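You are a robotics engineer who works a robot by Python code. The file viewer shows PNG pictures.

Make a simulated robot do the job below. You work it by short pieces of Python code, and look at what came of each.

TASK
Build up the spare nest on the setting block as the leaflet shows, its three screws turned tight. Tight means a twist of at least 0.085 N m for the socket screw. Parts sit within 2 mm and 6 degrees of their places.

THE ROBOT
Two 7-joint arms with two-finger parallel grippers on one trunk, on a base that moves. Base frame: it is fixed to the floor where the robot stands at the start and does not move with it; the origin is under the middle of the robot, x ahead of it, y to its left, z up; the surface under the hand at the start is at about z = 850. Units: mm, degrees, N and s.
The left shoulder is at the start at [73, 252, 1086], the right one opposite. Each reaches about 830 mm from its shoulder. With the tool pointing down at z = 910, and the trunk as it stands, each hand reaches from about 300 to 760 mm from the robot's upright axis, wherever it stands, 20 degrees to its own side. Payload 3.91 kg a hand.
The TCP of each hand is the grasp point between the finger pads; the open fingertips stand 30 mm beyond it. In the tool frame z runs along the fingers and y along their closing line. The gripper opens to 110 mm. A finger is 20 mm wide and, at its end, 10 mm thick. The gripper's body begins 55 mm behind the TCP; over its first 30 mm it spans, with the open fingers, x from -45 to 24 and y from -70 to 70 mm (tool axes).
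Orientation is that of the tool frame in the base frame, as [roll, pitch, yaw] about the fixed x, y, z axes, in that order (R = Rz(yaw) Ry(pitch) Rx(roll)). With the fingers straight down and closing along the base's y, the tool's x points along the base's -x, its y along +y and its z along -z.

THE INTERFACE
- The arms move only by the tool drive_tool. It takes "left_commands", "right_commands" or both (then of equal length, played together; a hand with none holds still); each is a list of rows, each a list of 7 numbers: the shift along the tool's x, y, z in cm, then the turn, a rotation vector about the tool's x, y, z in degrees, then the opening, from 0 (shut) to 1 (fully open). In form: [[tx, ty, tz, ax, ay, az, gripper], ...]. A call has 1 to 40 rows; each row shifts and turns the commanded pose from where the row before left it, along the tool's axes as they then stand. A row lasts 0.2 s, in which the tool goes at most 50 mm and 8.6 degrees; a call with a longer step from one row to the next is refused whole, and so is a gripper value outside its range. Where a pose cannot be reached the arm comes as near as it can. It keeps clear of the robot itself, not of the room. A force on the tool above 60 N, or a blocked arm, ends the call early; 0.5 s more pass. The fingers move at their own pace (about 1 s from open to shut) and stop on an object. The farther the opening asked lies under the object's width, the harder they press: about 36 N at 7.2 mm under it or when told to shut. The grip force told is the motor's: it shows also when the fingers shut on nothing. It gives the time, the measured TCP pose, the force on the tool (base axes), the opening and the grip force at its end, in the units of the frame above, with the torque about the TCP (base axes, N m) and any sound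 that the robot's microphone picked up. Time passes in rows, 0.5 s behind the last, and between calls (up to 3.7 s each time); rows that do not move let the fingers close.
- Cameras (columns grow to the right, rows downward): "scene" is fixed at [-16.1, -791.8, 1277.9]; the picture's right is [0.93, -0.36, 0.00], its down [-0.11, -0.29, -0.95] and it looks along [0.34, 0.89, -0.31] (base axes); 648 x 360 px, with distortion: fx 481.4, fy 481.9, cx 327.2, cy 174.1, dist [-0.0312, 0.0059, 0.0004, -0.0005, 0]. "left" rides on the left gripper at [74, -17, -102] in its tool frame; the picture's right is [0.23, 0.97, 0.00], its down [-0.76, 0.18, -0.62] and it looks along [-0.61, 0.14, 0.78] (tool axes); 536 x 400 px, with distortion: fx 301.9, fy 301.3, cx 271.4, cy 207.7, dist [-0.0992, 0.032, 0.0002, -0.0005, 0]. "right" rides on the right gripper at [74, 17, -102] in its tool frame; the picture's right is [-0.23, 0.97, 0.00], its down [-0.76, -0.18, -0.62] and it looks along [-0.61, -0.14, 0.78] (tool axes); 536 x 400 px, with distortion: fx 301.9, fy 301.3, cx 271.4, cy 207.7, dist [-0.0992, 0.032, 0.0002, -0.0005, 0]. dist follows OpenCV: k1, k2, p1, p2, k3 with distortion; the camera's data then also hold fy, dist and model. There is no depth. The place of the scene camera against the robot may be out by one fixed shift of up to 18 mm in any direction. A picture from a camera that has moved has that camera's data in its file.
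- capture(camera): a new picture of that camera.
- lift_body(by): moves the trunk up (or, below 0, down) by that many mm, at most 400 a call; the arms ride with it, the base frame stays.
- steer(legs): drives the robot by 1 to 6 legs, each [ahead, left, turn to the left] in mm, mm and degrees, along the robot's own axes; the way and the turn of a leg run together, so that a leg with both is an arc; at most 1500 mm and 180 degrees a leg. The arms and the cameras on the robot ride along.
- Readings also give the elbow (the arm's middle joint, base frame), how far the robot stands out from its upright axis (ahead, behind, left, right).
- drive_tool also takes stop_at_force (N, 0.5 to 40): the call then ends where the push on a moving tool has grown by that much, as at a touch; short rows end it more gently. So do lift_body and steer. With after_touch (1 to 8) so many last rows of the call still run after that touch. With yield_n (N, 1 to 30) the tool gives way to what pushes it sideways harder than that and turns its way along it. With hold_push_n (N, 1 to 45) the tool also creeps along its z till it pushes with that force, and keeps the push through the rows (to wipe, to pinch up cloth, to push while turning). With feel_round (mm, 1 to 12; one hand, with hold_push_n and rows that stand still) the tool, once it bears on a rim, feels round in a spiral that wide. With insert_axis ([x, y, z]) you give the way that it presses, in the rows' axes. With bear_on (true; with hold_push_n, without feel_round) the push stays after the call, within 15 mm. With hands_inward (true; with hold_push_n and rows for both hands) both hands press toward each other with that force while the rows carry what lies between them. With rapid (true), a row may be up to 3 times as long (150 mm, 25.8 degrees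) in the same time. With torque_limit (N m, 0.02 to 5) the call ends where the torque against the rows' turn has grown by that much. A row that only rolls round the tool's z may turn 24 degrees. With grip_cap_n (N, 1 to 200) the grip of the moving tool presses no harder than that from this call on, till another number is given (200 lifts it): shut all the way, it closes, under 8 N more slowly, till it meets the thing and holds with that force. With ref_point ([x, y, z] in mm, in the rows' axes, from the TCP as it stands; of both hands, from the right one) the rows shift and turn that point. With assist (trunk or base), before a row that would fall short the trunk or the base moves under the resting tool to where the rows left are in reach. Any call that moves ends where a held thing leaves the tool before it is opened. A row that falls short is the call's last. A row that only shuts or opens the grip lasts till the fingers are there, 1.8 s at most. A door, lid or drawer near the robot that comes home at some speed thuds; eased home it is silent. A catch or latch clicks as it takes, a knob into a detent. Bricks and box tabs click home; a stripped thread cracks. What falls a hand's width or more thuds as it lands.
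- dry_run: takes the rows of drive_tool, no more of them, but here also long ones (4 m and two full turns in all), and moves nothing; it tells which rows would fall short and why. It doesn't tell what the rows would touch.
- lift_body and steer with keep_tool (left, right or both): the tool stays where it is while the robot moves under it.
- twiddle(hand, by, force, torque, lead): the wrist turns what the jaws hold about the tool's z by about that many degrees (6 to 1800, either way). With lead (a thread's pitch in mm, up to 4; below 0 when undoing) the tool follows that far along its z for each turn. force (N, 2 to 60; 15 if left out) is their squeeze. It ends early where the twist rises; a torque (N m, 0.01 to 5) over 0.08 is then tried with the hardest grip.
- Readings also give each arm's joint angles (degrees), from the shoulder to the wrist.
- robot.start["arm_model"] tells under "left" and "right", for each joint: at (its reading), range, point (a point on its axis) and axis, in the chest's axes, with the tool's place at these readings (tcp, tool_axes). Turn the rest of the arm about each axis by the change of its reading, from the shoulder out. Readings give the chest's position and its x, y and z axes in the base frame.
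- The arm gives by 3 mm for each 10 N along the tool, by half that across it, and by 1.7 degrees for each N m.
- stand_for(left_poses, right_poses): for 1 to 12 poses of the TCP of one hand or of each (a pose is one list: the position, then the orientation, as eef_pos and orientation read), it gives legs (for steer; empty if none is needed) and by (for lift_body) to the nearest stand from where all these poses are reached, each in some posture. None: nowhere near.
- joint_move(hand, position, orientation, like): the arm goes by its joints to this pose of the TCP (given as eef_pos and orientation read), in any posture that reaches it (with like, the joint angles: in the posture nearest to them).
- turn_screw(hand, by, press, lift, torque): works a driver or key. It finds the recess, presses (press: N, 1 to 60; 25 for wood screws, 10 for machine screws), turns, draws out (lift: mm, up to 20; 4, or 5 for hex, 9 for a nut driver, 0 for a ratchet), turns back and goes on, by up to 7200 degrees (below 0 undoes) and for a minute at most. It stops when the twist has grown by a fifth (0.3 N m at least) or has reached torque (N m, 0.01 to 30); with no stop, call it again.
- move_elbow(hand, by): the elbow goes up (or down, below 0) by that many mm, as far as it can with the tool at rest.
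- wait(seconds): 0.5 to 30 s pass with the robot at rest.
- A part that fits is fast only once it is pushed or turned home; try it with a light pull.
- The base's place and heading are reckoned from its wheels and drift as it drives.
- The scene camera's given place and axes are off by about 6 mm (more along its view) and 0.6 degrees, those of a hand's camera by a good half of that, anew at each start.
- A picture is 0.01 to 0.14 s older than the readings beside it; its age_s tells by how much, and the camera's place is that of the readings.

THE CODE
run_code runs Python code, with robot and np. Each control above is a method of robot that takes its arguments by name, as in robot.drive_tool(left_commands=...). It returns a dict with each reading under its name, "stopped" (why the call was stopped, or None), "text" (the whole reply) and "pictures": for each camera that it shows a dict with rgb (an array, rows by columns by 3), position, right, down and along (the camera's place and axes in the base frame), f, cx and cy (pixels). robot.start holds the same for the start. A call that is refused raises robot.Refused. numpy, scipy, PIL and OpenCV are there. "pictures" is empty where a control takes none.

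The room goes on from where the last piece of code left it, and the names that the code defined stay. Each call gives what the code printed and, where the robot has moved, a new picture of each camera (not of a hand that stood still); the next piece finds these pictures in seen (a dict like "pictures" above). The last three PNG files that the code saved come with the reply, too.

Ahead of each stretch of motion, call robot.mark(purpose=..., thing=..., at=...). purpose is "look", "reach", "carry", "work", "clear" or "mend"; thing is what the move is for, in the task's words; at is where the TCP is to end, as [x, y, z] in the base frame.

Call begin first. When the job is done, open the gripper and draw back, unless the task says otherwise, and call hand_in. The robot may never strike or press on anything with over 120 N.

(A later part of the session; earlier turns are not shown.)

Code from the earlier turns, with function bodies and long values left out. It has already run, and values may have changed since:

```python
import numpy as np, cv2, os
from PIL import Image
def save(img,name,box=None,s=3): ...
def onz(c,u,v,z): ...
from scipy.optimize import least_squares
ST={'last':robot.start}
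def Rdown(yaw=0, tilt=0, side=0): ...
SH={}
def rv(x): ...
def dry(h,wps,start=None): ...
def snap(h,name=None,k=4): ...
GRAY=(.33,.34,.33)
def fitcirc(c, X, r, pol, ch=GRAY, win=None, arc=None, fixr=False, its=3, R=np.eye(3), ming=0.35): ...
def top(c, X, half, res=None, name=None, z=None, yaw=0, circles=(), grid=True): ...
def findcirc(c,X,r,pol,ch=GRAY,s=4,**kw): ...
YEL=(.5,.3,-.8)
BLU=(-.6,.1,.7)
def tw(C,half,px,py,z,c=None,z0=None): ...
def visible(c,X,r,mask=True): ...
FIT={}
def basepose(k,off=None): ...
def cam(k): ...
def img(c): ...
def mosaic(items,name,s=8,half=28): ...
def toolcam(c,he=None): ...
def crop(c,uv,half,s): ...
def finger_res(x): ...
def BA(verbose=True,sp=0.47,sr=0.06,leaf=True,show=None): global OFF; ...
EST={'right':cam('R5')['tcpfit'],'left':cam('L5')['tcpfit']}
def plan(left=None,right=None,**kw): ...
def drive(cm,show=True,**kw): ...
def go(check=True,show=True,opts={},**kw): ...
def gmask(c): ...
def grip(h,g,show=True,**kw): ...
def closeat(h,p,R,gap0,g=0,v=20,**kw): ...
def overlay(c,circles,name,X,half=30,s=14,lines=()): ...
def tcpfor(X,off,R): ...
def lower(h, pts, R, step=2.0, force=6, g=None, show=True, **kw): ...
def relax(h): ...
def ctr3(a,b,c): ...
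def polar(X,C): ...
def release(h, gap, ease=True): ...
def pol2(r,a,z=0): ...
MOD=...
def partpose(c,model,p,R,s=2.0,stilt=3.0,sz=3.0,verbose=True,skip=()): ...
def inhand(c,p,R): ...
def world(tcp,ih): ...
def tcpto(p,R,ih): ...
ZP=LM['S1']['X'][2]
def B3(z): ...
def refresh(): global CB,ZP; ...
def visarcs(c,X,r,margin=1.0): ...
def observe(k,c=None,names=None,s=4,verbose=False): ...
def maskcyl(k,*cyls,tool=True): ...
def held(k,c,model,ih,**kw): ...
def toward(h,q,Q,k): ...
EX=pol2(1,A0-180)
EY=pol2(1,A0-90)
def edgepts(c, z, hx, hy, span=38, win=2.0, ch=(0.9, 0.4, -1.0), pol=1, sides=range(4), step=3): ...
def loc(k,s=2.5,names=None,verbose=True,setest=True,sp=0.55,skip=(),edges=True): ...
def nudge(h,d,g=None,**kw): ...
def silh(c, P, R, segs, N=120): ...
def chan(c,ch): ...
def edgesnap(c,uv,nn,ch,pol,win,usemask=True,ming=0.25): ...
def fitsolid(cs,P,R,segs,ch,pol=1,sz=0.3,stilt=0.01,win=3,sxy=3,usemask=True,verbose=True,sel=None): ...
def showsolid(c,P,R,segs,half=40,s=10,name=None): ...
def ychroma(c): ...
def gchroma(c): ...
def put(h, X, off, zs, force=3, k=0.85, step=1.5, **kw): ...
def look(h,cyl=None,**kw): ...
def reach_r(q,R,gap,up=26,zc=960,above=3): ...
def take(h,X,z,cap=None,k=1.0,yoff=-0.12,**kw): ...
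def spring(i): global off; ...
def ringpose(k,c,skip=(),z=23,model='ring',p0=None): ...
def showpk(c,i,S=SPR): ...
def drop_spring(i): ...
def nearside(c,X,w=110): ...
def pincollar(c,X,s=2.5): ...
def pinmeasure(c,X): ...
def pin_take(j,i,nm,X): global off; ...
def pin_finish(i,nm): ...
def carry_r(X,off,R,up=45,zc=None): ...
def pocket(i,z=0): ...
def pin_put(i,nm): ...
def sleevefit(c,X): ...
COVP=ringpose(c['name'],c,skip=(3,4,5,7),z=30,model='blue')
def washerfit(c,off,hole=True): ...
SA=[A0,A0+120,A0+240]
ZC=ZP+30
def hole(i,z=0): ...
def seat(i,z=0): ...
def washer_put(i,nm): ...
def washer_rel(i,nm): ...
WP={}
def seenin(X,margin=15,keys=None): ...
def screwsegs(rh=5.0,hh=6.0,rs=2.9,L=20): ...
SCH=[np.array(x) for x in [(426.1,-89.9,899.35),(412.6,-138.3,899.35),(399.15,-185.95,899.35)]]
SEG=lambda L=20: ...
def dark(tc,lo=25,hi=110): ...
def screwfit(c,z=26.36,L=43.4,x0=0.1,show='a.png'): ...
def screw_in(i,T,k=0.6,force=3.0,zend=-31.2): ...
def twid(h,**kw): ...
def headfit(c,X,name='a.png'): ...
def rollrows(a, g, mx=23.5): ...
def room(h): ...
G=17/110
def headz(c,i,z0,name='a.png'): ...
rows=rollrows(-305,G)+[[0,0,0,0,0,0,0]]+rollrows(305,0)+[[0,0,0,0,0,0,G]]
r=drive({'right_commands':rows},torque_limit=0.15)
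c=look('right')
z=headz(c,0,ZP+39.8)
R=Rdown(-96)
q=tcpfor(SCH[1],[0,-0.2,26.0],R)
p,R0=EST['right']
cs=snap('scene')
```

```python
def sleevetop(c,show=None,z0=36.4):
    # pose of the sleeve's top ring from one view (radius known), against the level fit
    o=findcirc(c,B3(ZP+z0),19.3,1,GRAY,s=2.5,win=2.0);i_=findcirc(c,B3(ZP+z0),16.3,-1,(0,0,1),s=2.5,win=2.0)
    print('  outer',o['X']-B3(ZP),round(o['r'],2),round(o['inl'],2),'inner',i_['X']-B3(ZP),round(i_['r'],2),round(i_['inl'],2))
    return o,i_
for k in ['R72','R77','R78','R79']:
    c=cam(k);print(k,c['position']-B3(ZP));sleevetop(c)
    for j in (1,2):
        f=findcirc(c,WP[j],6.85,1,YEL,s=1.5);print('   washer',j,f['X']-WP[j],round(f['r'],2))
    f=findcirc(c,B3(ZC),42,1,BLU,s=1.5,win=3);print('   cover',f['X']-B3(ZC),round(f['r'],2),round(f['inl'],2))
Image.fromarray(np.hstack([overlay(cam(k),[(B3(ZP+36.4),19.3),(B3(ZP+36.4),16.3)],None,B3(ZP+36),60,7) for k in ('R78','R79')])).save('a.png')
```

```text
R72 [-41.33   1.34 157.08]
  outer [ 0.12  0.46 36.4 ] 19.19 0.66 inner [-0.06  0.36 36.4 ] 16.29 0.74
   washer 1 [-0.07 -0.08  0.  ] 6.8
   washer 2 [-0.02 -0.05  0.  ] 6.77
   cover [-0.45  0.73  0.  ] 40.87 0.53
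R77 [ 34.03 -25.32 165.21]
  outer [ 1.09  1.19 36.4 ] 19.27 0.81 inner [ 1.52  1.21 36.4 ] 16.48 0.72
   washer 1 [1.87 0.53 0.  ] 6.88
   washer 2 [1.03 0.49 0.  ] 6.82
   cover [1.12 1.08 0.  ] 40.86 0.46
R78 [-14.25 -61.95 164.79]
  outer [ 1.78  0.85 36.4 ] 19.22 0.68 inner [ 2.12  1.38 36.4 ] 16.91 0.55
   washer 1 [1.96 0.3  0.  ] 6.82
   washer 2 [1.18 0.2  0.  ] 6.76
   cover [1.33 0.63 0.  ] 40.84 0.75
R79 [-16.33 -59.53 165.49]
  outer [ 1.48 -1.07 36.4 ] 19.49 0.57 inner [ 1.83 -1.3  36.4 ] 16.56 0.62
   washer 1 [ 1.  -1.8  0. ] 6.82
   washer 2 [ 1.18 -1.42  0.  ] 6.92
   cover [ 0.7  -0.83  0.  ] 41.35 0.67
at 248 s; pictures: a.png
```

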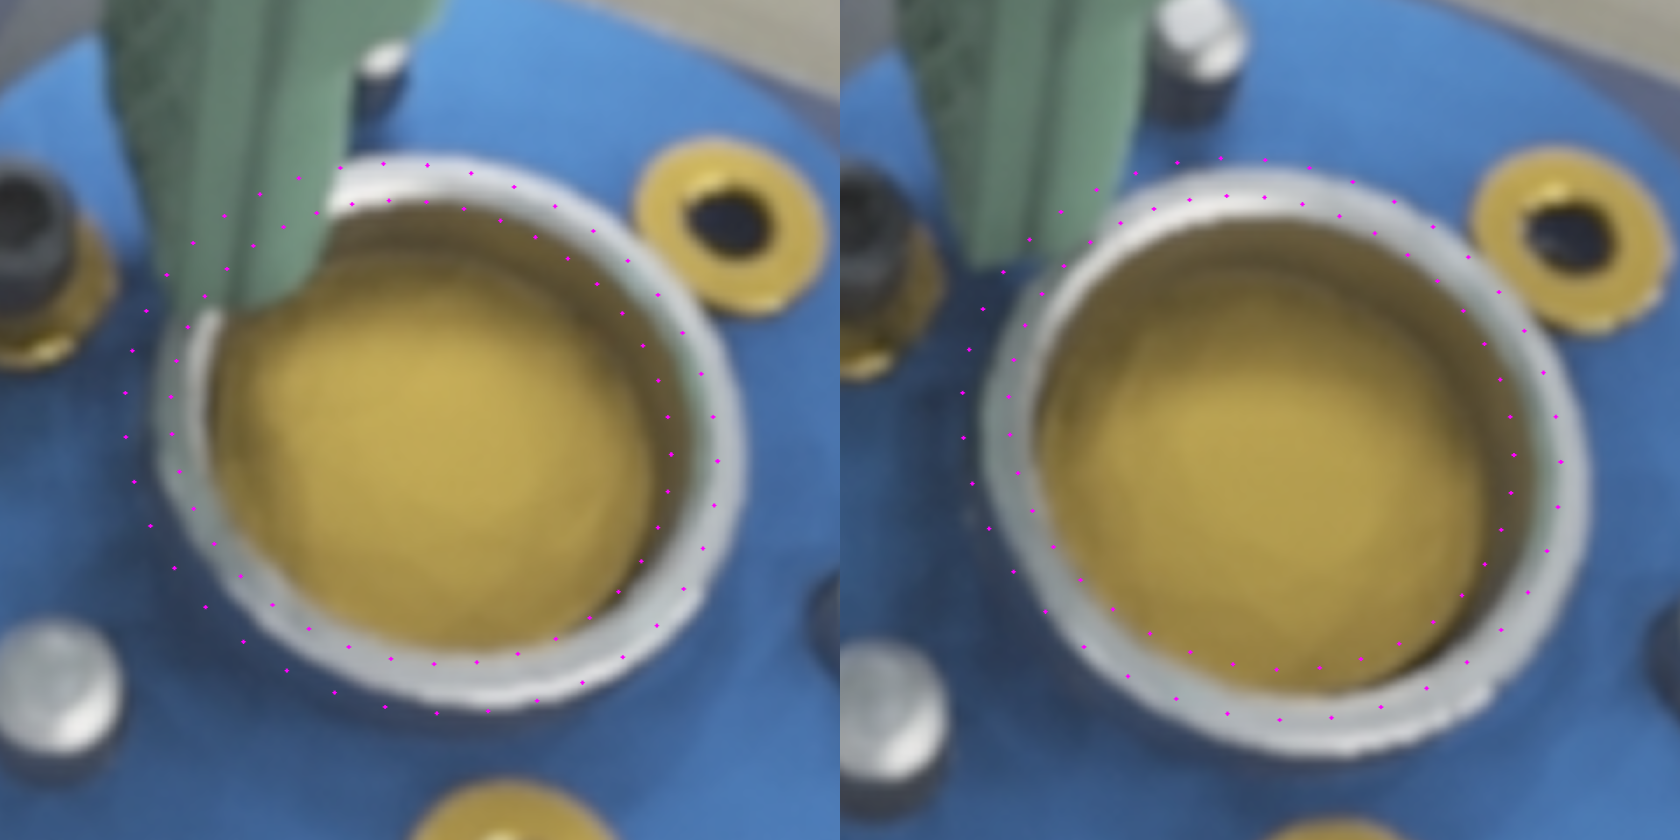

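```python
print(EX,EY)
def platepose(c,win=3.5,verbose=True):
    E=[e for e in edgepts(c,ZP,50,50,ch=(1,0.5,-0.3),win=win) if e[4]>2]
    Q=np.array([onz(c,*e[3],ZP) for e in E])-B3(ZP);ix=np.array([e[0] for e in E])
    def f(x):
        Nn=np.array([rv([0,0,x[2]])@n for n in (EX,EY,-EX,-EY)])[ix]
        return ((Q-np.r_[x[:2],0])*Nn).sum(1)-50.02
    o=least_squares(f,np.zeros(3),loss='soft_l1',f_scale=0.2)
    if verbose: print('  plate dx,dy,rot',o.x,'n per edge',np.bincount(ix,minlength=4),'mad',np.median(np.abs(o.fun)).round(2))
    return o.x
for k in ['R72','R75','R76','R77','R78','R79']:
    c=loc(k,edges=False,setest=False,verbose=True);platepose(c)
def plateview(k):
    c=cam(k);im=top(c,B3(ZP),75,res=0.18)
    for a in np.linspace(-50,50,26):
        for P_ in (B3(ZP)+a*EX+50*EY,B3(ZP)+a*EX-50*EY,B3(ZP)+a*EY+50*EX,B3(ZP)+a*EY-50*EX):
            d=P_-B3(ZP);cv2.circle(im,(int((75-d[1])/0.18),int((75-d[0])/0.18)),1,(255,0,255),-1)
    return im
Image.fromarray(np.hstack([plateview('R77'),plateview('R79')])).save('a.png')
```

```text
[ 0.96 -0.27  0.  ] [0.27 0.96 0.  ]
R72 lm {'tL_nr': 0.03, 'b_nl': 0.06, 'b_fr': 0.06, 'b_fl': 0.12} edge pts 0
  tcp [551.32  82.5  939.32] vs expected [58.17 13.47 -8.78] rot [ -0.41  -0.1  -83.74] vs readings [-0.36 -0.48  0.21]
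  plate dx,dy,rot [ 0.06 -0.1  -0.04] n per edge [ 5 10  3 14] mad 0.07
R75 lm {'h1': 0.08, 'h2': 0.02, 'h3': 0.1, 'peg1': 0.19, 'peg3': 0.34, 'tR_nl': 0.09, 'b_nr': 0.05, 'b_nl': 0.02, 'b_fl': 0.09} edge pts 0
  tcp [495.52  67.78 988.01] vs expected [ 2.37 -1.25 39.91] rot [  -0.51   -0.07 -129.72] vs readings [-0.42 -0.34  0.78]
  plate dx,dy,rot [-0.03 -0.09 -0.03] n per edge [ 1 26 26 12] mad 0.08
R76 lm {'h1': 0.27, 'h2': 0.02, 'h3': 0.06, 'peg2': 0.2, 'peg3': 0.17, 'tR_nl': 0.16, 'b_nr': 0.11, 'b_nl': 0.1, 'b_fl': 0.08} edge pts 0
  tcp [496.31  67.14 946.86] vs expected [ 3.16 -1.89 -1.24] rot [  -0.38   -0.06 -129.75] vs readings [-0.77 -0.48 -0.97]
  plate dx,dy,rot [ 0.03 -0.02  0.06] n per edge [ 1 26 26 12] mad 0.07
R77 lm {'tR_nl': 0.12, 'tL_nr': 0.07, 'b_nr': 0.14, 'b_nl': 0.2} edge pts 0
  tcp [496.45  66.47 947.26] vs expected [ 3.3  -2.56 -0.84] rot [-0.29 -0.32 49.73] vs readings [ 0.09 -0.74  0.04]
  plate dx,dy,rot [ 0.9  -0.16 -0.01] n per edge [ 0  9  4 15] mad 0.08
R78 lm {'b_nr': 0.06, 'b_nl': 0.38, 'b_fl': 0.02} edge pts 0
  tcp [496.    66.4  947.03] vs expected [ 2.85 -2.63 -1.07] rot [-0.15 -0.35 -0.16] vs readings [-0.16 -0.19 -0.45]
  plate dx,dy,rot [0.02 0.05 0.06] n per edge [12  2 13 13] mad 0.09
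R79 lm {'b_nr': 0.03, 'b_fl': 0.05} edge pts 0
  tcp [493.18  69.05 947.93] vs expected [ 0.03  0.02 -0.17] rot [ 0.   -0.01 -0.  ] vs readings [-0.1  -1.04 -0.82]
  plate dx,dy,rot [0.08 0.1  0.1 ] n per edge [10  4 14 10] mad 0.09
at 248 s; pictures: a.png
```

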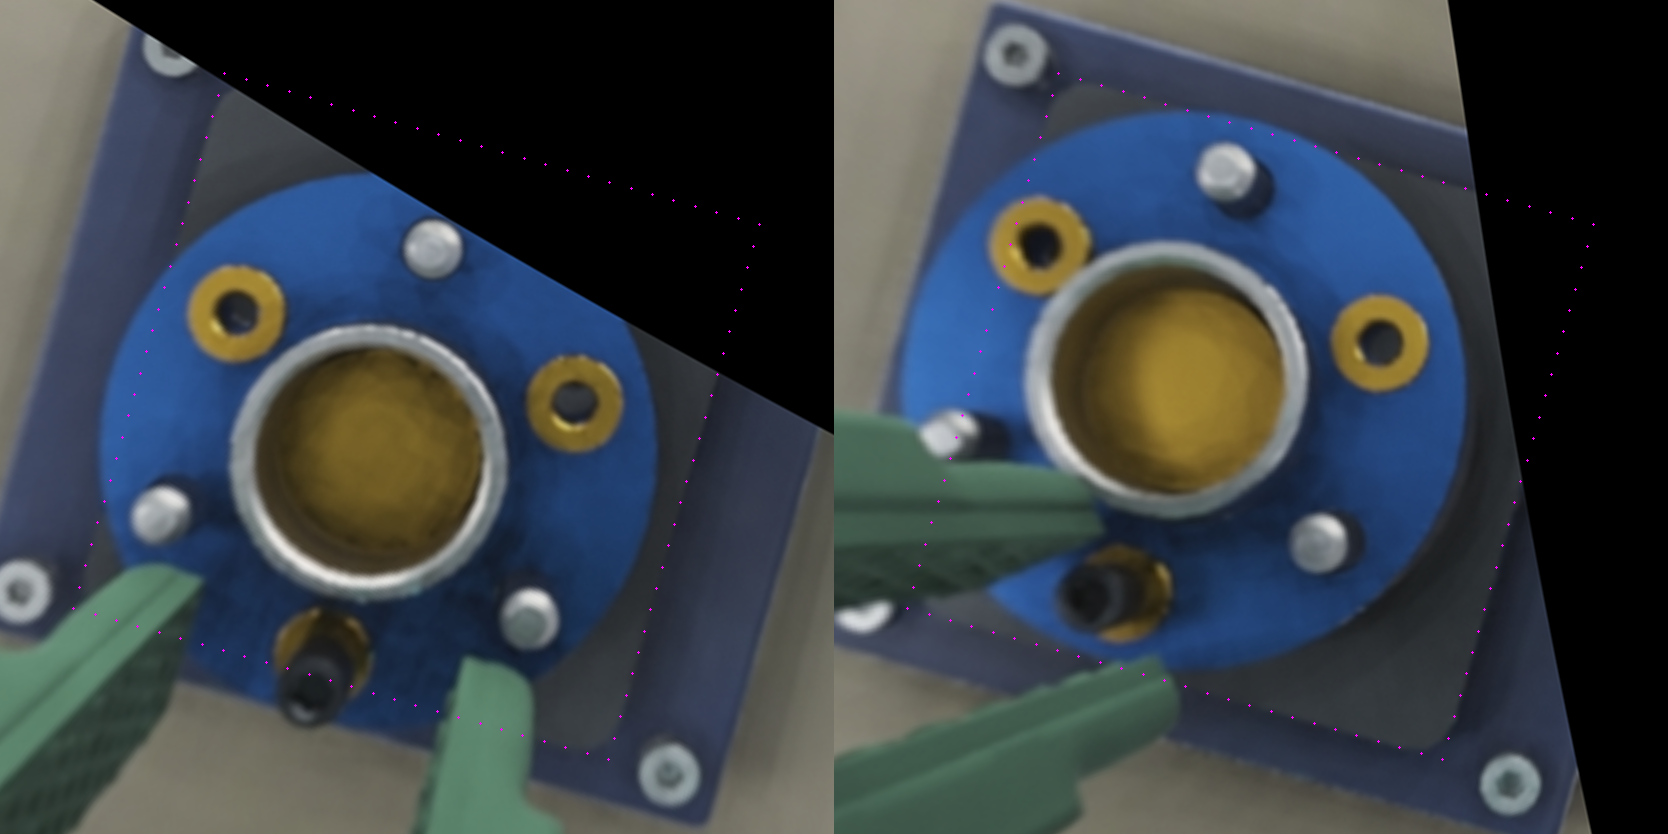

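```python
EST['right']=(np.array([496.0,66.4,947.1]),cam('R78')['tcpfit'][1])
robot.mark(purpose='clear',thing='first screw',at=[496,66.4,967])
rows=[[0,0,0,0,0,-5,G],[0,0,0,0,0,-8.4,G],[0,0,0,0,0,-8.4,G],[0,0,-0.1,0,0,-8.4,G],[0,0,-0.4,0,0,-8.4,G],[0,0,-0.7,0,0,-8.4,G],[0,0,-0.6,0,0,-8.4,G],[0,0,-0.2,0,0,-4,G]]
drive({'right_commands':rows})
c=look('right')
def nest(c,ws=(1,2)):
    o,i_=sleevetop(c);out={}
    for j in ws:
        f=findcirc(c,WP[j],6.85,1,YEL,s=2.5);g=findcirc(c,f['X'],3.4,-1,YEL,s=0.6);out[j]=(f['X']+g['X'])/2;print('   washer',j,'from nominal',(out[j]-B3(ZC+1.8)-pol2(30,SA[j])),round(f['r'],2))
    f=findcirc(c,B3(ZC),41,1,BLU,s=2,win=1.5);print('   cover',f['X']-B3(ZC),round(f['r'],2),round(f['inl'],2))
    return out
nest(c)
save(c,'a.png',box=(110,0,400,260),s=4)
cs=snap('scene');save(cs,'c.png',box=(370,140,470,250),s=9)
```

```text
t 250.5 stopped: None
  right [495.2, 66.4, 967.9] [-179.9, 0.0, -6.8] F [0.8, -0.1, -0.3] T [-0.02, -0.01, -0.01] gap 17.0 gf 0.1
R80 lm {'tR_nl': 0.06, 'tL_nr': 0.11, 'b_nr': 0.09, 'b_nl': 0.15} edge pts 34
  tcp [496.81  66.38 967.74] vs expected [0.85 0.02 0.64] rot [-0.08  0.06  0.25] vs readings [ 1.31 -1.06  0.02]
  outer [ 0.76 -1.4  36.4 ] 19.27 0.94 inner [ 0.94 -1.44 36.4 ] 16.27 0.78
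   washer 1 from nominal [-0.38 -1.52  0.  ] 6.87
   washer 2 from nominal [ 0.17 -3.    0.  ] 6.82
   cover [ 0.52 -1.77  0.  ] 40.86 0.57
at 250 s; pictures: scene, right, a.png, c.png
```

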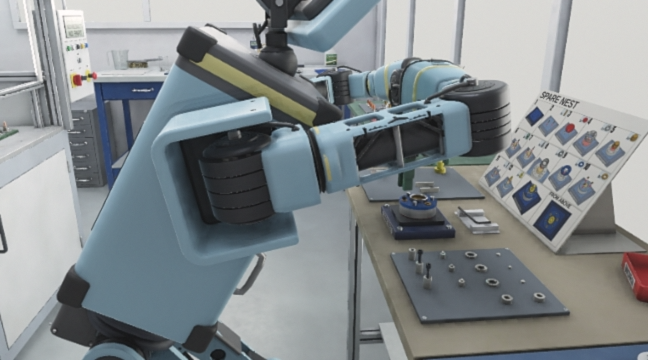

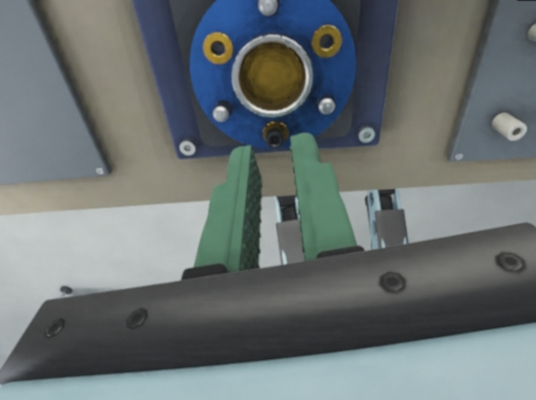

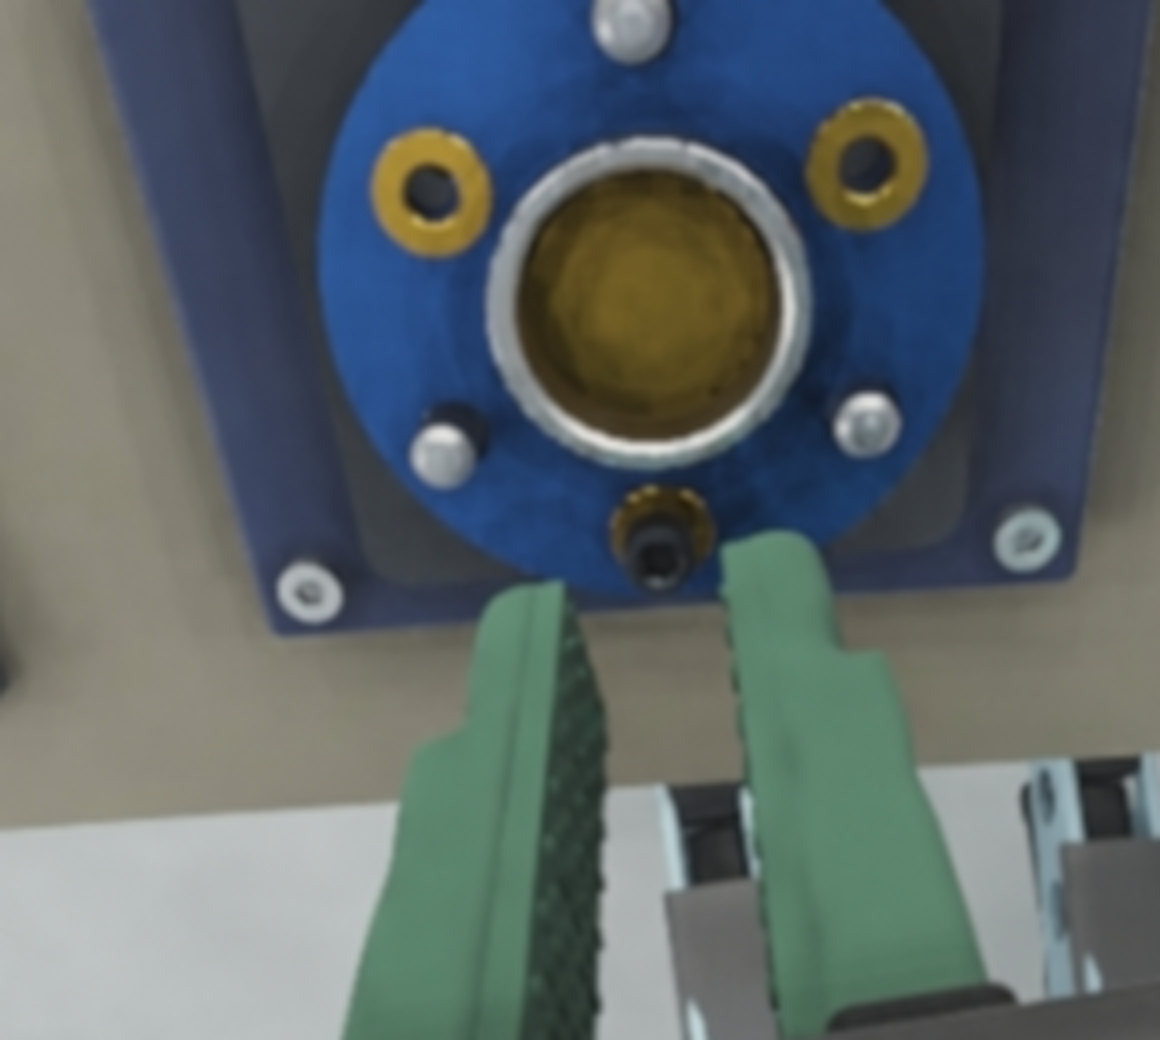

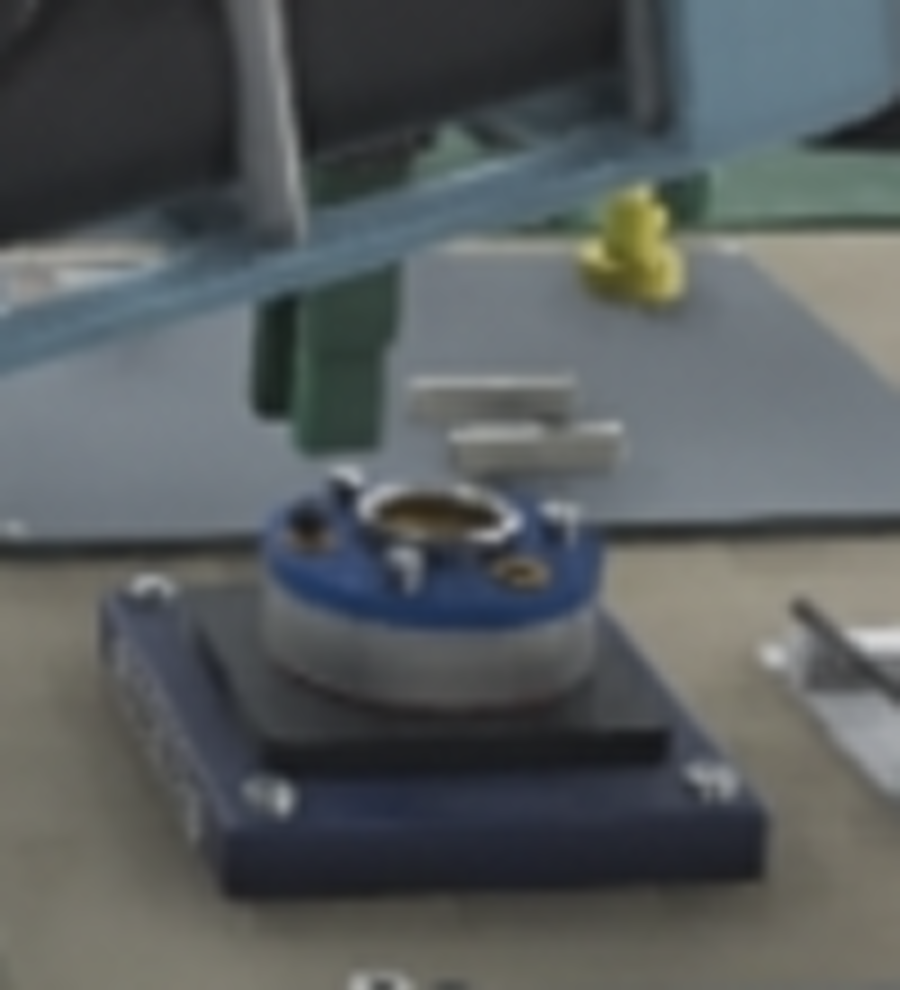

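```python
W2=nest(c)
def rigid(A,B):
    A=np.array(A)[:,:2];B=np.array(B)[:,:2];a=A-A.mean(0);b=B-B.mean(0)
    th=np.arctan2((a[:,0]*b[:,1]-a[:,1]*b[:,0]).sum(),(a*b).sum());Q=rv([0,0,np.degrees(th)])
    t=np.r_[B.mean(0),0]-Q@np.r_[A.mean(0),0];return Q,t,np.degrees(th),np.linalg.norm(a)-np.linalg.norm(b)
Q,t,th,er=rigid([WP[1],WP[2]],[W2[1],W2[2]]);print(th,er)
CV2=(Q@COVP[0]+t,Q@COVP[1]);print('cover',CV2[0]-B3(ZC))
for i in range(3): print(i,'cover hole - nominal',(CV2[0]+CV2[1]@pol2(30,SA[i])-B3(ZC)-pol2(30,SA[i]))[:2])
for k in ['R72','R80']:
  for a in (344.22,104.22,224.22):
    f=findcirc(cam(k),B3(ZP+37.5)+pol2(31,a),3.3,1,(1,0,0),s=3)
    if f: print(k,'pin',a,(f['X']-B3(ZP)-pol2(31,a))[:2],round(f['r'],2))
print(MOD)
# sleeve top height from several earlier views
for z in (35.5,36.4,37.3):
    print(z,[ (findcirc(cam(k),B3(ZP+z),19.2,1,GRAY,s=1,win=1.2)['X']-B3(ZP))[:2].round(2) for k in ('R62','R66','R69','R72','R59')])
Image.fromarray(np.hstack([top(c,B3(ZC),50,res=0.11,circles=[(B3(ZC),41)]+[(B3(ZC)+pol2(30,a),3.3) for a in SA])])).save('a.png')
```

```text
outer [ 0.76 -1.4  36.4 ] 19.27 0.94 inner [ 0.94 -1.44 36.4 ] 16.27 0.78
   washer 1 from nominal [-0.38 -1.52  0.  ] 6.87
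   washer 2 from nominal [ 0.17 -3.    0.  ] 6.82
   cover [ 0.52 -1.77  0.  ] 40.86 0.57
-1.069515564390721 0.34596029325832944
cover [ 0.36 -2.2  -0.05]
0 cover hole - nominal [ 0.48 -1.78]
1 cover hole - nominal [-0.06 -2.3 ]
2 cover hole - nominal [ 0.66 -2.51]
R72 pin 344.22 [-0.65 -0.62] 3.46
R72 pin 104.22 [-0.8  -0.48] 3.81
R72 pin 224.22 [-0.23  0.03] 3.85
R80 pin 344.22 [ 0.52 -2.01] 3.81
R80 pin 104.22 [ 1.23 -0.99] 3.83
R80 pin 224.22 [ 1.08 -0.95] 3.87
{'red': [(array([-28.87,   8.16,   0.  ]), 3.4, -1, (1, -0.5, -0.5)), (array([  7.37, -29.08,   0.  ]), 3.4, -1, (1, -0.5, -0.5)), (array([21.5 , 20.92,  0.  ]), 3.4, -1, (1, -0.5, -0.5)), (array([-21.62,  22.22,   0.  ]), 4.25, -1, (1, -0.5, -0.5)), (array([ -8.43, -29.83,   0.  ]), 4.25, -1, (1, -0.5, -0.5)), (array([0., 0., 0.]), 38, 1, (1, -0.5, -0.5))], 'ring': [(array([-28.87,   8.16,   0.  ]), 3.4, -1, (0.33, 0.34, 0.33)), (array([  7.37, -29.08,   0.  ]), 3.4, -1, (0.33, 0.34, 0.33)), (array([21.5 , 20.92,  0.  ]), 3.4, -1, (0.33, 0.34, 0.33)), (array([-21.62,  22.22,   0.  ]), 4.25, -1, (0.33, 0.34, 0.33)), (array([ -8.43, -29.83,   0.  ]), 4.25, -1, (0.33, 0.34, 0.33)), (array([-22.22, -21.62,   0.  ]), 6.55, -1, (0.33, 0.34, 0.33)), (array([29.83, -8.43,  0.  ]), 6.55, -1, (0.33, 0.34, 0.33)), (array([-7.62, 30.05,  0.  ]), 6.55, -1, (0.33, 0.34, 0.33)), (array([0., 0., 0.]), 21.15, -1, (0.33, 0.34, 0.33))], 'blue': [(array([-28.87,   8.16,   0.  ]), 3.4, -1, (-0.6, 0.1, 0.7)), (array([  7.37, -29.08,   0.  ]), 3.4, -1, (-0.6, 0.1, 0.7)), (array([21.5 , 20.92,  0.  ]), 3.4, -1, (-0.6, 0.1, 0.7)), (array([-22.22, -21.62,   0.  ]), 4.7, -1, (-0.6, 0.1, 0.7)), (array([29.83, -8.43,  0.  ]), 4.7, -1, (-0.6, 0.1, 0.7)), (array([-7.62, 30.05,  0.  ]), 4.7, -1, (-0.6, 0.1, 0.7)), (array([0., 0., 0.]), 41,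 1, (-0.6, 0.1, 0.7)), (array([0., 0., 0.]), np.float64(19.64), -1, (-0.6, 0.1, 0.7))]}
35.5 [array([ 0.06, -0.19]), array([ 0.14, -0.24]), array([0.41, 0.43]), array([0.43, 0.38]), array([ 1.71, -0.4 ])]
36.4 [array([-0.  ,  0.07]), array([0.07, 0.03]), array([0.12, 0.45]), array([0.11, 0.4 ]), array([ 0.98, -0.08])]
37.3 [array([-0.06,  0.32]), array([0.01, 0.31]), array([-0.17,  0.47]), array([-0.19,  0.4 ]), array([0.26, 0.24])]
at 250 s; pictures: a.png
```

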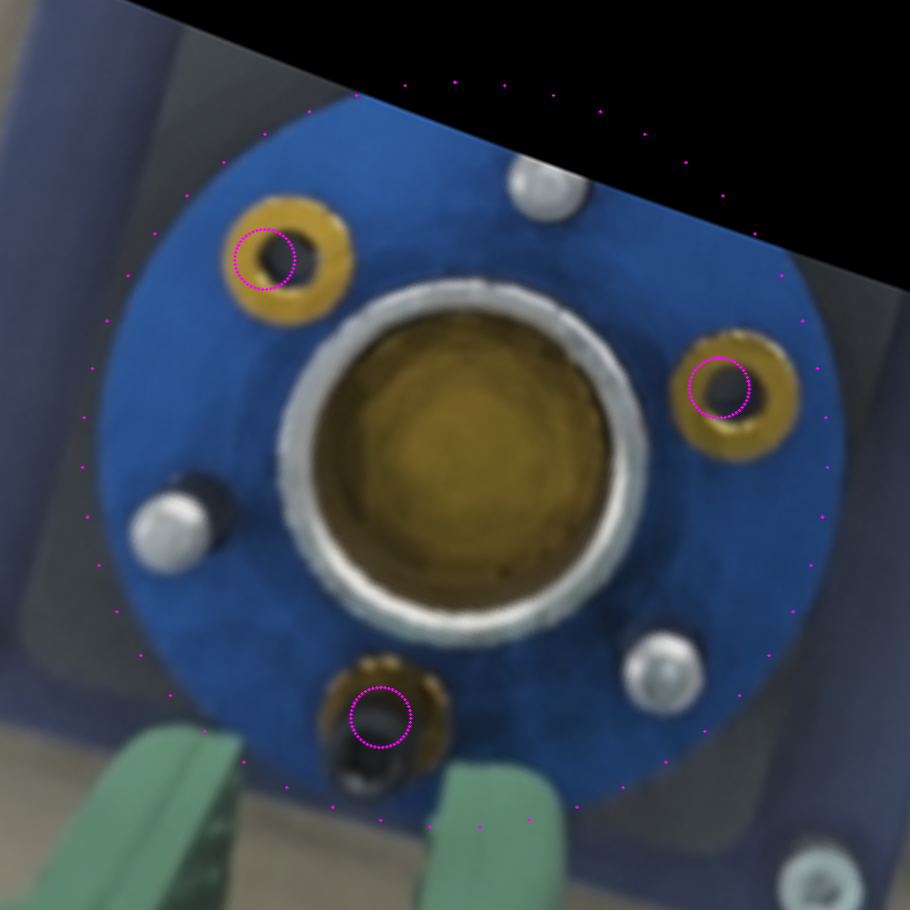

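```python
ZS=ZP+37.5
ks=[k for k in SH if k[0]=='L']
print([(k,SH[k]['tcp'][0].round(0),round(SH[k]['gap'],1)) for k in ks])
for k in ['R75','R76']:
    cc=cam(k)
    for z in (1,12,23,30):
        pass
Image.fromarray(np.hstack([overlay(cam(k),[(B3(ZP+1),41),(B3(ZP+23),41,(0,255,255)),(B3(ZP+30),41,(255,255,0))],None,B3(ZP+15)+pol2(20,a),55,8) for k,a in (('R76',164),('R79',280))])).save('a.png')
```

```text
[('L0', array([ 386.,  195., 1122.]), 110), ('L1', array([ 814.,  152., 1118.]), 109.8), ('L2', array([ 812.,  163., 1045.]), 109.8), ('L3', array([787., 156., 974.]), 109.8), ('L4', array([ 465.,  325., 1010.]), 109.8), ('L5', array([ 604.,  276., 1011.]), 109.8), ('L6', array([608., 382., 924.]), 96.0), ('L7', array([608., 382., 894.]), 74.4), ('L8', array([525.,  58., 925.]), 74.4), ('L9', array([526.,  58., 921.]), 74.4), ('L10', array([524.,  57., 910.]), 74.4), ('L11', array([524.,  57., 909.]), 74.4), ('L12', array([524.,  58., 909.]), 93.6), ('L13', array([563., 263., 924.]), 99.7), ('L14', array([562., 260., 891.]), 79.7), ('L15', array([526.,  58., 932.]), 79.7), ('L16', array([525.,  59., 930.]), 79.7), ('L17', array([526.,  59., 916.]), 79.7), ('L18', array([526.,  59., 917.]), 79.7), ('L19', array([526.,  59., 917.]), 95.7), ('L20', array([691., 332., 928.]), 48.7), ('L21', array([693., 330., 905.]), 30.7), ('L22', array([524.,  58., 951.]), 30.7), ('L23', array([527.,  58., 935.]), 30.7), ('L24', array([526.,  58., 934.]), 43.6), ('L25', array([750., 193., 927.]), 54.3), ('L26', array([755., 191., 901.]), 50.2), ('L27', array([755., 192., 898.]), 37.3), ('L28', array([528.,  59., 953.]), 37.3), ('L29', array([527.,  57., 952.]), 37.3), ('L30', array([528.,  58., 939.]), 37.3), ('L31', array([528.,  58., 938.]), 37.3), ('L32', array([528.,  58., 938.]),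 46.2), ('L33', array([663., 235., 922.]), 98.3), ('L34', array([664., 233., 902.]), 80.6), ('L35', array([525.,  58., 955.]), 80.6), ('L36', array([526.,  57., 952.]), 80.6), ('L37', array([526.,  59., 935.]), 80.6), ('L38', array([526.,  58., 934.]), 93.9), ('L39', array([682., 216., 961.]), 25.8), ('L40', array([681., 216., 961.]), 25.8)]
at 250 s; pictures: a.png
```

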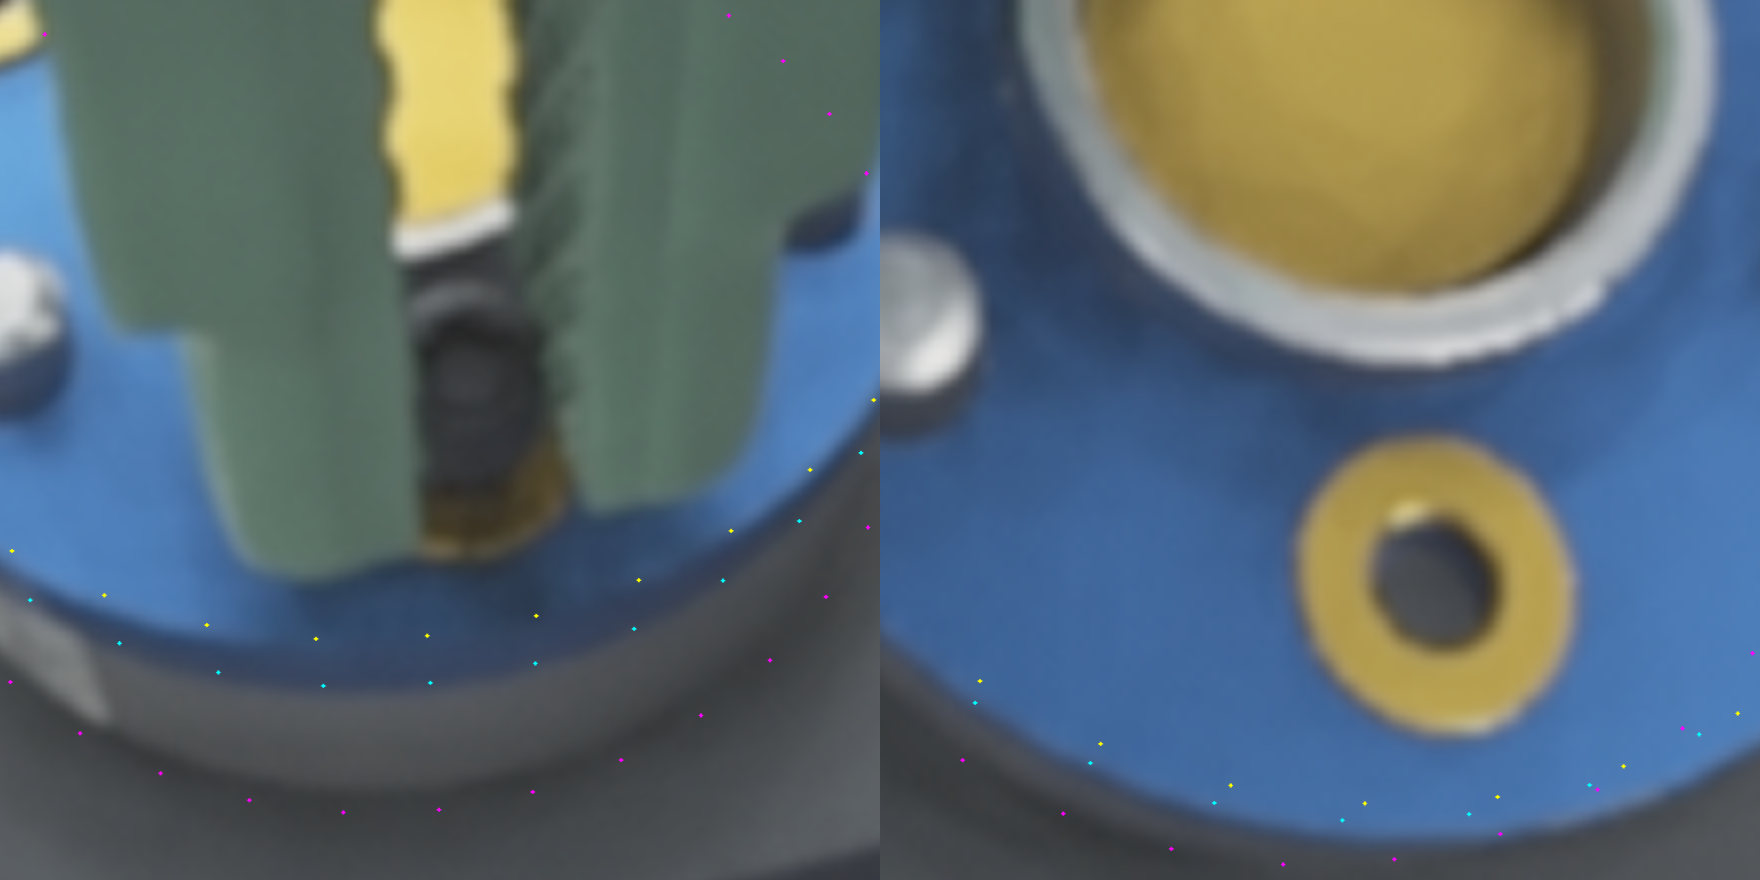

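```python
R=Rdown(193);q=B3(ZP+51.5)
robot.mark(purpose='mend',thing='cover',at=list(q))
go(right=[(B3(969),R,98/110),(q,R,98/110)],blend=10,v=20)
c=look('right');p,R=EST['right'];print('centre in tool',R.T@(B3(ZC)-p))
nest(c);
```

```text
t 252.4 stopped: None
  right [525.0, 59.4, 928.8] [-179.9, 0.1, 12.8] F [-0.1, -0.4, -0.2] T [0.04, -0.01, -0.04] gap 97.8 gf 0.0
R81 lm {'tL_nr': 1.21, 'b_nr': 1.01, 'b_fr': 2.3} edge pts 52
  tcp [524.62  59.27 928.84] vs expected [-0.52  0.62 -0.14] rot [ 0.03  0.05 -0.26] vs readings [-0.18  0.03  0.77]
centre in tool [ 0.39  0.73 21.36]
  outer [-0.61 -1.24 36.4 ] 19.34 0.47 inner [-0.32 -1.21 36.4 ] 16.27 0.88
   washer 1 from nominal [-1.4  -1.18  0.  ] 6.84
   washer 2 from nominal [-0.73 -2.71  0.  ] 6.95
   cover [-0.59 -1.45  0.  ] 40.94 0.82
at 252 s; pictures: scene, right
```

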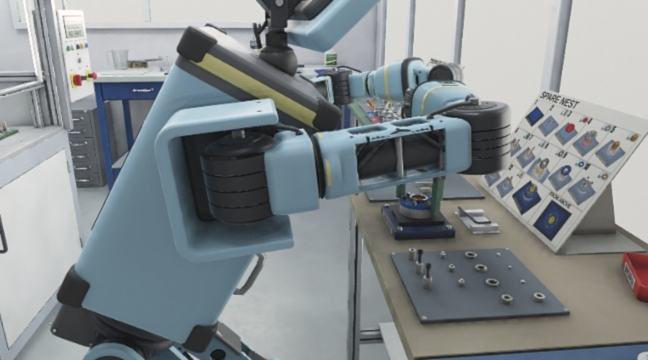

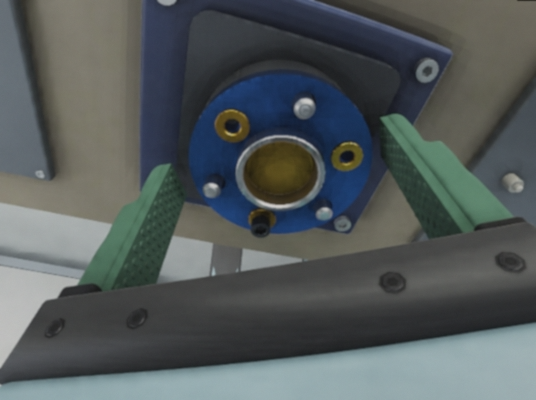

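```python
FIT.pop('R81',None);c=loc('R81',edges=False);p,R=EST['right'];print('centre in tool',R.T@(B3(ZC)-p));nest(c)
e=R.T@(B3(ZC)-p)
robot.mark(purpose='mend',thing='cover',at=list(p))
dy=0.06*(e[1]+0.2)
drive({'right_commands':[[0,dy,0,0,0,0,88/110],[0,0,0,0,0,0,88/110],[0,0,0,0,0,0,0.6]]},grip_cap_n=10)
c=look('right',edges=False);p,R=EST['right'];print('centre in tool',R.T@(B3(ZC)-p));nest(c);
```

```text
R81 lm {'tL_nr': 0.06, 'b_nr': 0.23, 'b_fr': 0.08} edge pts 0
  tcp [525.59  58.95 928.83] vs expected [ 0.97 -0.32 -0.01] rot [-0.01  0.04  0.  ] vs readings [ 0.78 -0.29  0.75]
centre in tool [-0.47  0.21 21.35]
  outer [ 0.35 -1.56 36.4 ] 19.34 0.47 inner [ 0.64 -1.53 36.4 ] 16.27 0.88
   washer 1 from nominal [-0.44 -1.5   0.  ] 6.84
   washer 2 from nominal [ 0.23 -3.04  0.  ] 6.95
   cover [ 0.36 -1.77  0.  ] 40.95 0.81
t 253.7 stopped: None
  right [525.1, 58.9, 928.8] [-179.9, 0.1, 12.8] F [0.5, -1.1, -0.1] T [0.0, 0.0, -0.02] gap 81.5 gf 7.1
R82 lm {'tL_nr': 0.13, 'b_nr': 0.3, 'b_fr': 0.04} edge pts 0
  tcp [525.79  58.42 928.73] vs expected [ 0.14 -0.29 -0.1 ] rot [-0.04 -0.02 -0.07] vs readings [ 0.86 -0.31  0.67]
centre in tool [-0.55 -0.37 21.24]
  outer [ 0.01 -0.39 36.4 ] 19.3 0.51 inner [ 0.32 -0.38 36.4 ] 16.26 0.86
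   washer 1 from nominal [-0.78  0.71  0.  ] 6.81
   washer 2 from nominal [ 0.16 -1.72  0.  ] 6.94
   cover [0.09 0.02 0.  ] 40.99 0.67
at 254 s; pictures: scene, right
```

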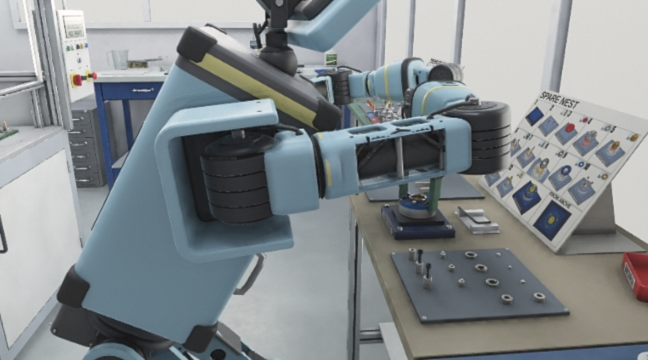

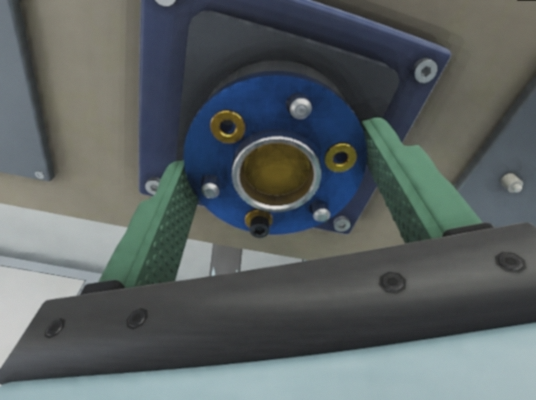

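```python
top(c,B3(ZC),48,res=0.09,name='a.png',circles=[(B3(ZC),41)]+[(B3(ZC)+pol2(30,a),3.4) for a in SA]+[(B3(ZC)+pol2(31,a),4.7) for a in (344.22,104.22,224.22)]);
```

```text
at 254 s; pictures: a.png
```

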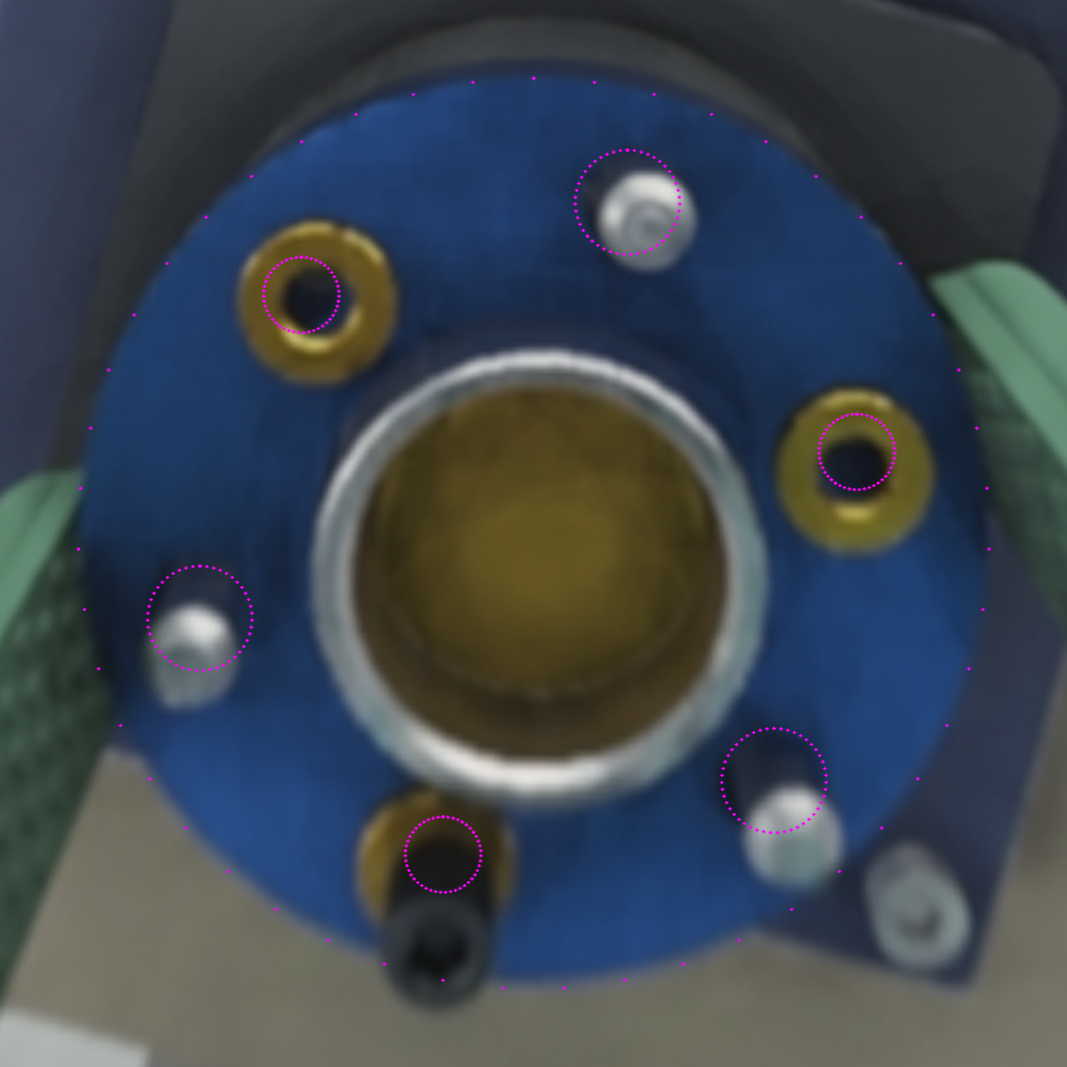

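```python
p,R0=EST['right']
robot.mark(purpose='clear',thing='cover',at=list(p+[0,0,36]))
grip('right',96/110,show=False)
c=look('right',edges=False,verbose=False);W2=nest(c)
for j in (1,2): WP[j]=W2[j]
R=Rdown(-57);q=tcpfor(SCH[1],[0,-0.2,28.1],R)
robot.mark(purpose='reach',thing='second screw',at=list(q))
p,R0=EST['right'];d=(q-p)*[1,1,0];d/=np.linalg.norm(d)
go(right=[(p+[0,0,32],None,None),(np.r_[p[:2]+d[:2]*30,970],Rdown(212),70/110),(np.r_[q[:2]-d[:2]*6,q[2]+36],R,20/110),(q+[0,0,6],R,20/110)],blend=11)
c=look('right')
P,Q=fitsolid([c,cam('R45'),cam('R39')],SCH[1],np.eye(3),SEG(17),GRAY,pol=-1,sz=0.2,stilt=1,sel=lambda L:L[:,2]>-15)
p,R=EST['right'];print('head in tool',R.T@(P-p),R.T@(SCH[1]-p))
showsolid(c,P,Q,SEG(),40,10,'a.png');
```

```text
outer [-0.24 -0.36 36.4 ] 19.35 0.53 inner [ 0.05 -0.39 36.4 ] 16.26 0.79
   washer 1 from nominal [-1.04  0.68  0.  ] 6.81
   washer 2 from nominal [-0.14 -1.72  0.  ] 6.94
   cover [-0.14 -0.02  0.  ] 40.98 0.81
t 258.4 stopped: None
  right [412.8, -140.2, 932.3] [179.9, 0.0, 123.1] F [0.2, -0.4, -0.1] T [-0.01, 0.01, -0.02] gap 39.4 gf 0.2
R84 lm {'h2': 0.29, 'h3': 0.1, 'peg1': 0.06, 'peg3': 0.18, 'tR_nr': 0.16} edge pts 0
  tcp [ 412.59 -138.62  933.28] vs expected [-0.17 -0.42 -0.17] rot [-0.02 -0.1   0.28] vs readings [0.34 1.57 0.51]
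  solid [ 412.53 -138.38  899.32] tilt [ 2.23 -0.5 ] grow px -0.23 mad px 0.21 n 322
head in tool [ 0.28  0.03 33.96] [ 0.3   0.14 33.93]
at 259 s; pictures: scene, right, a.png
```

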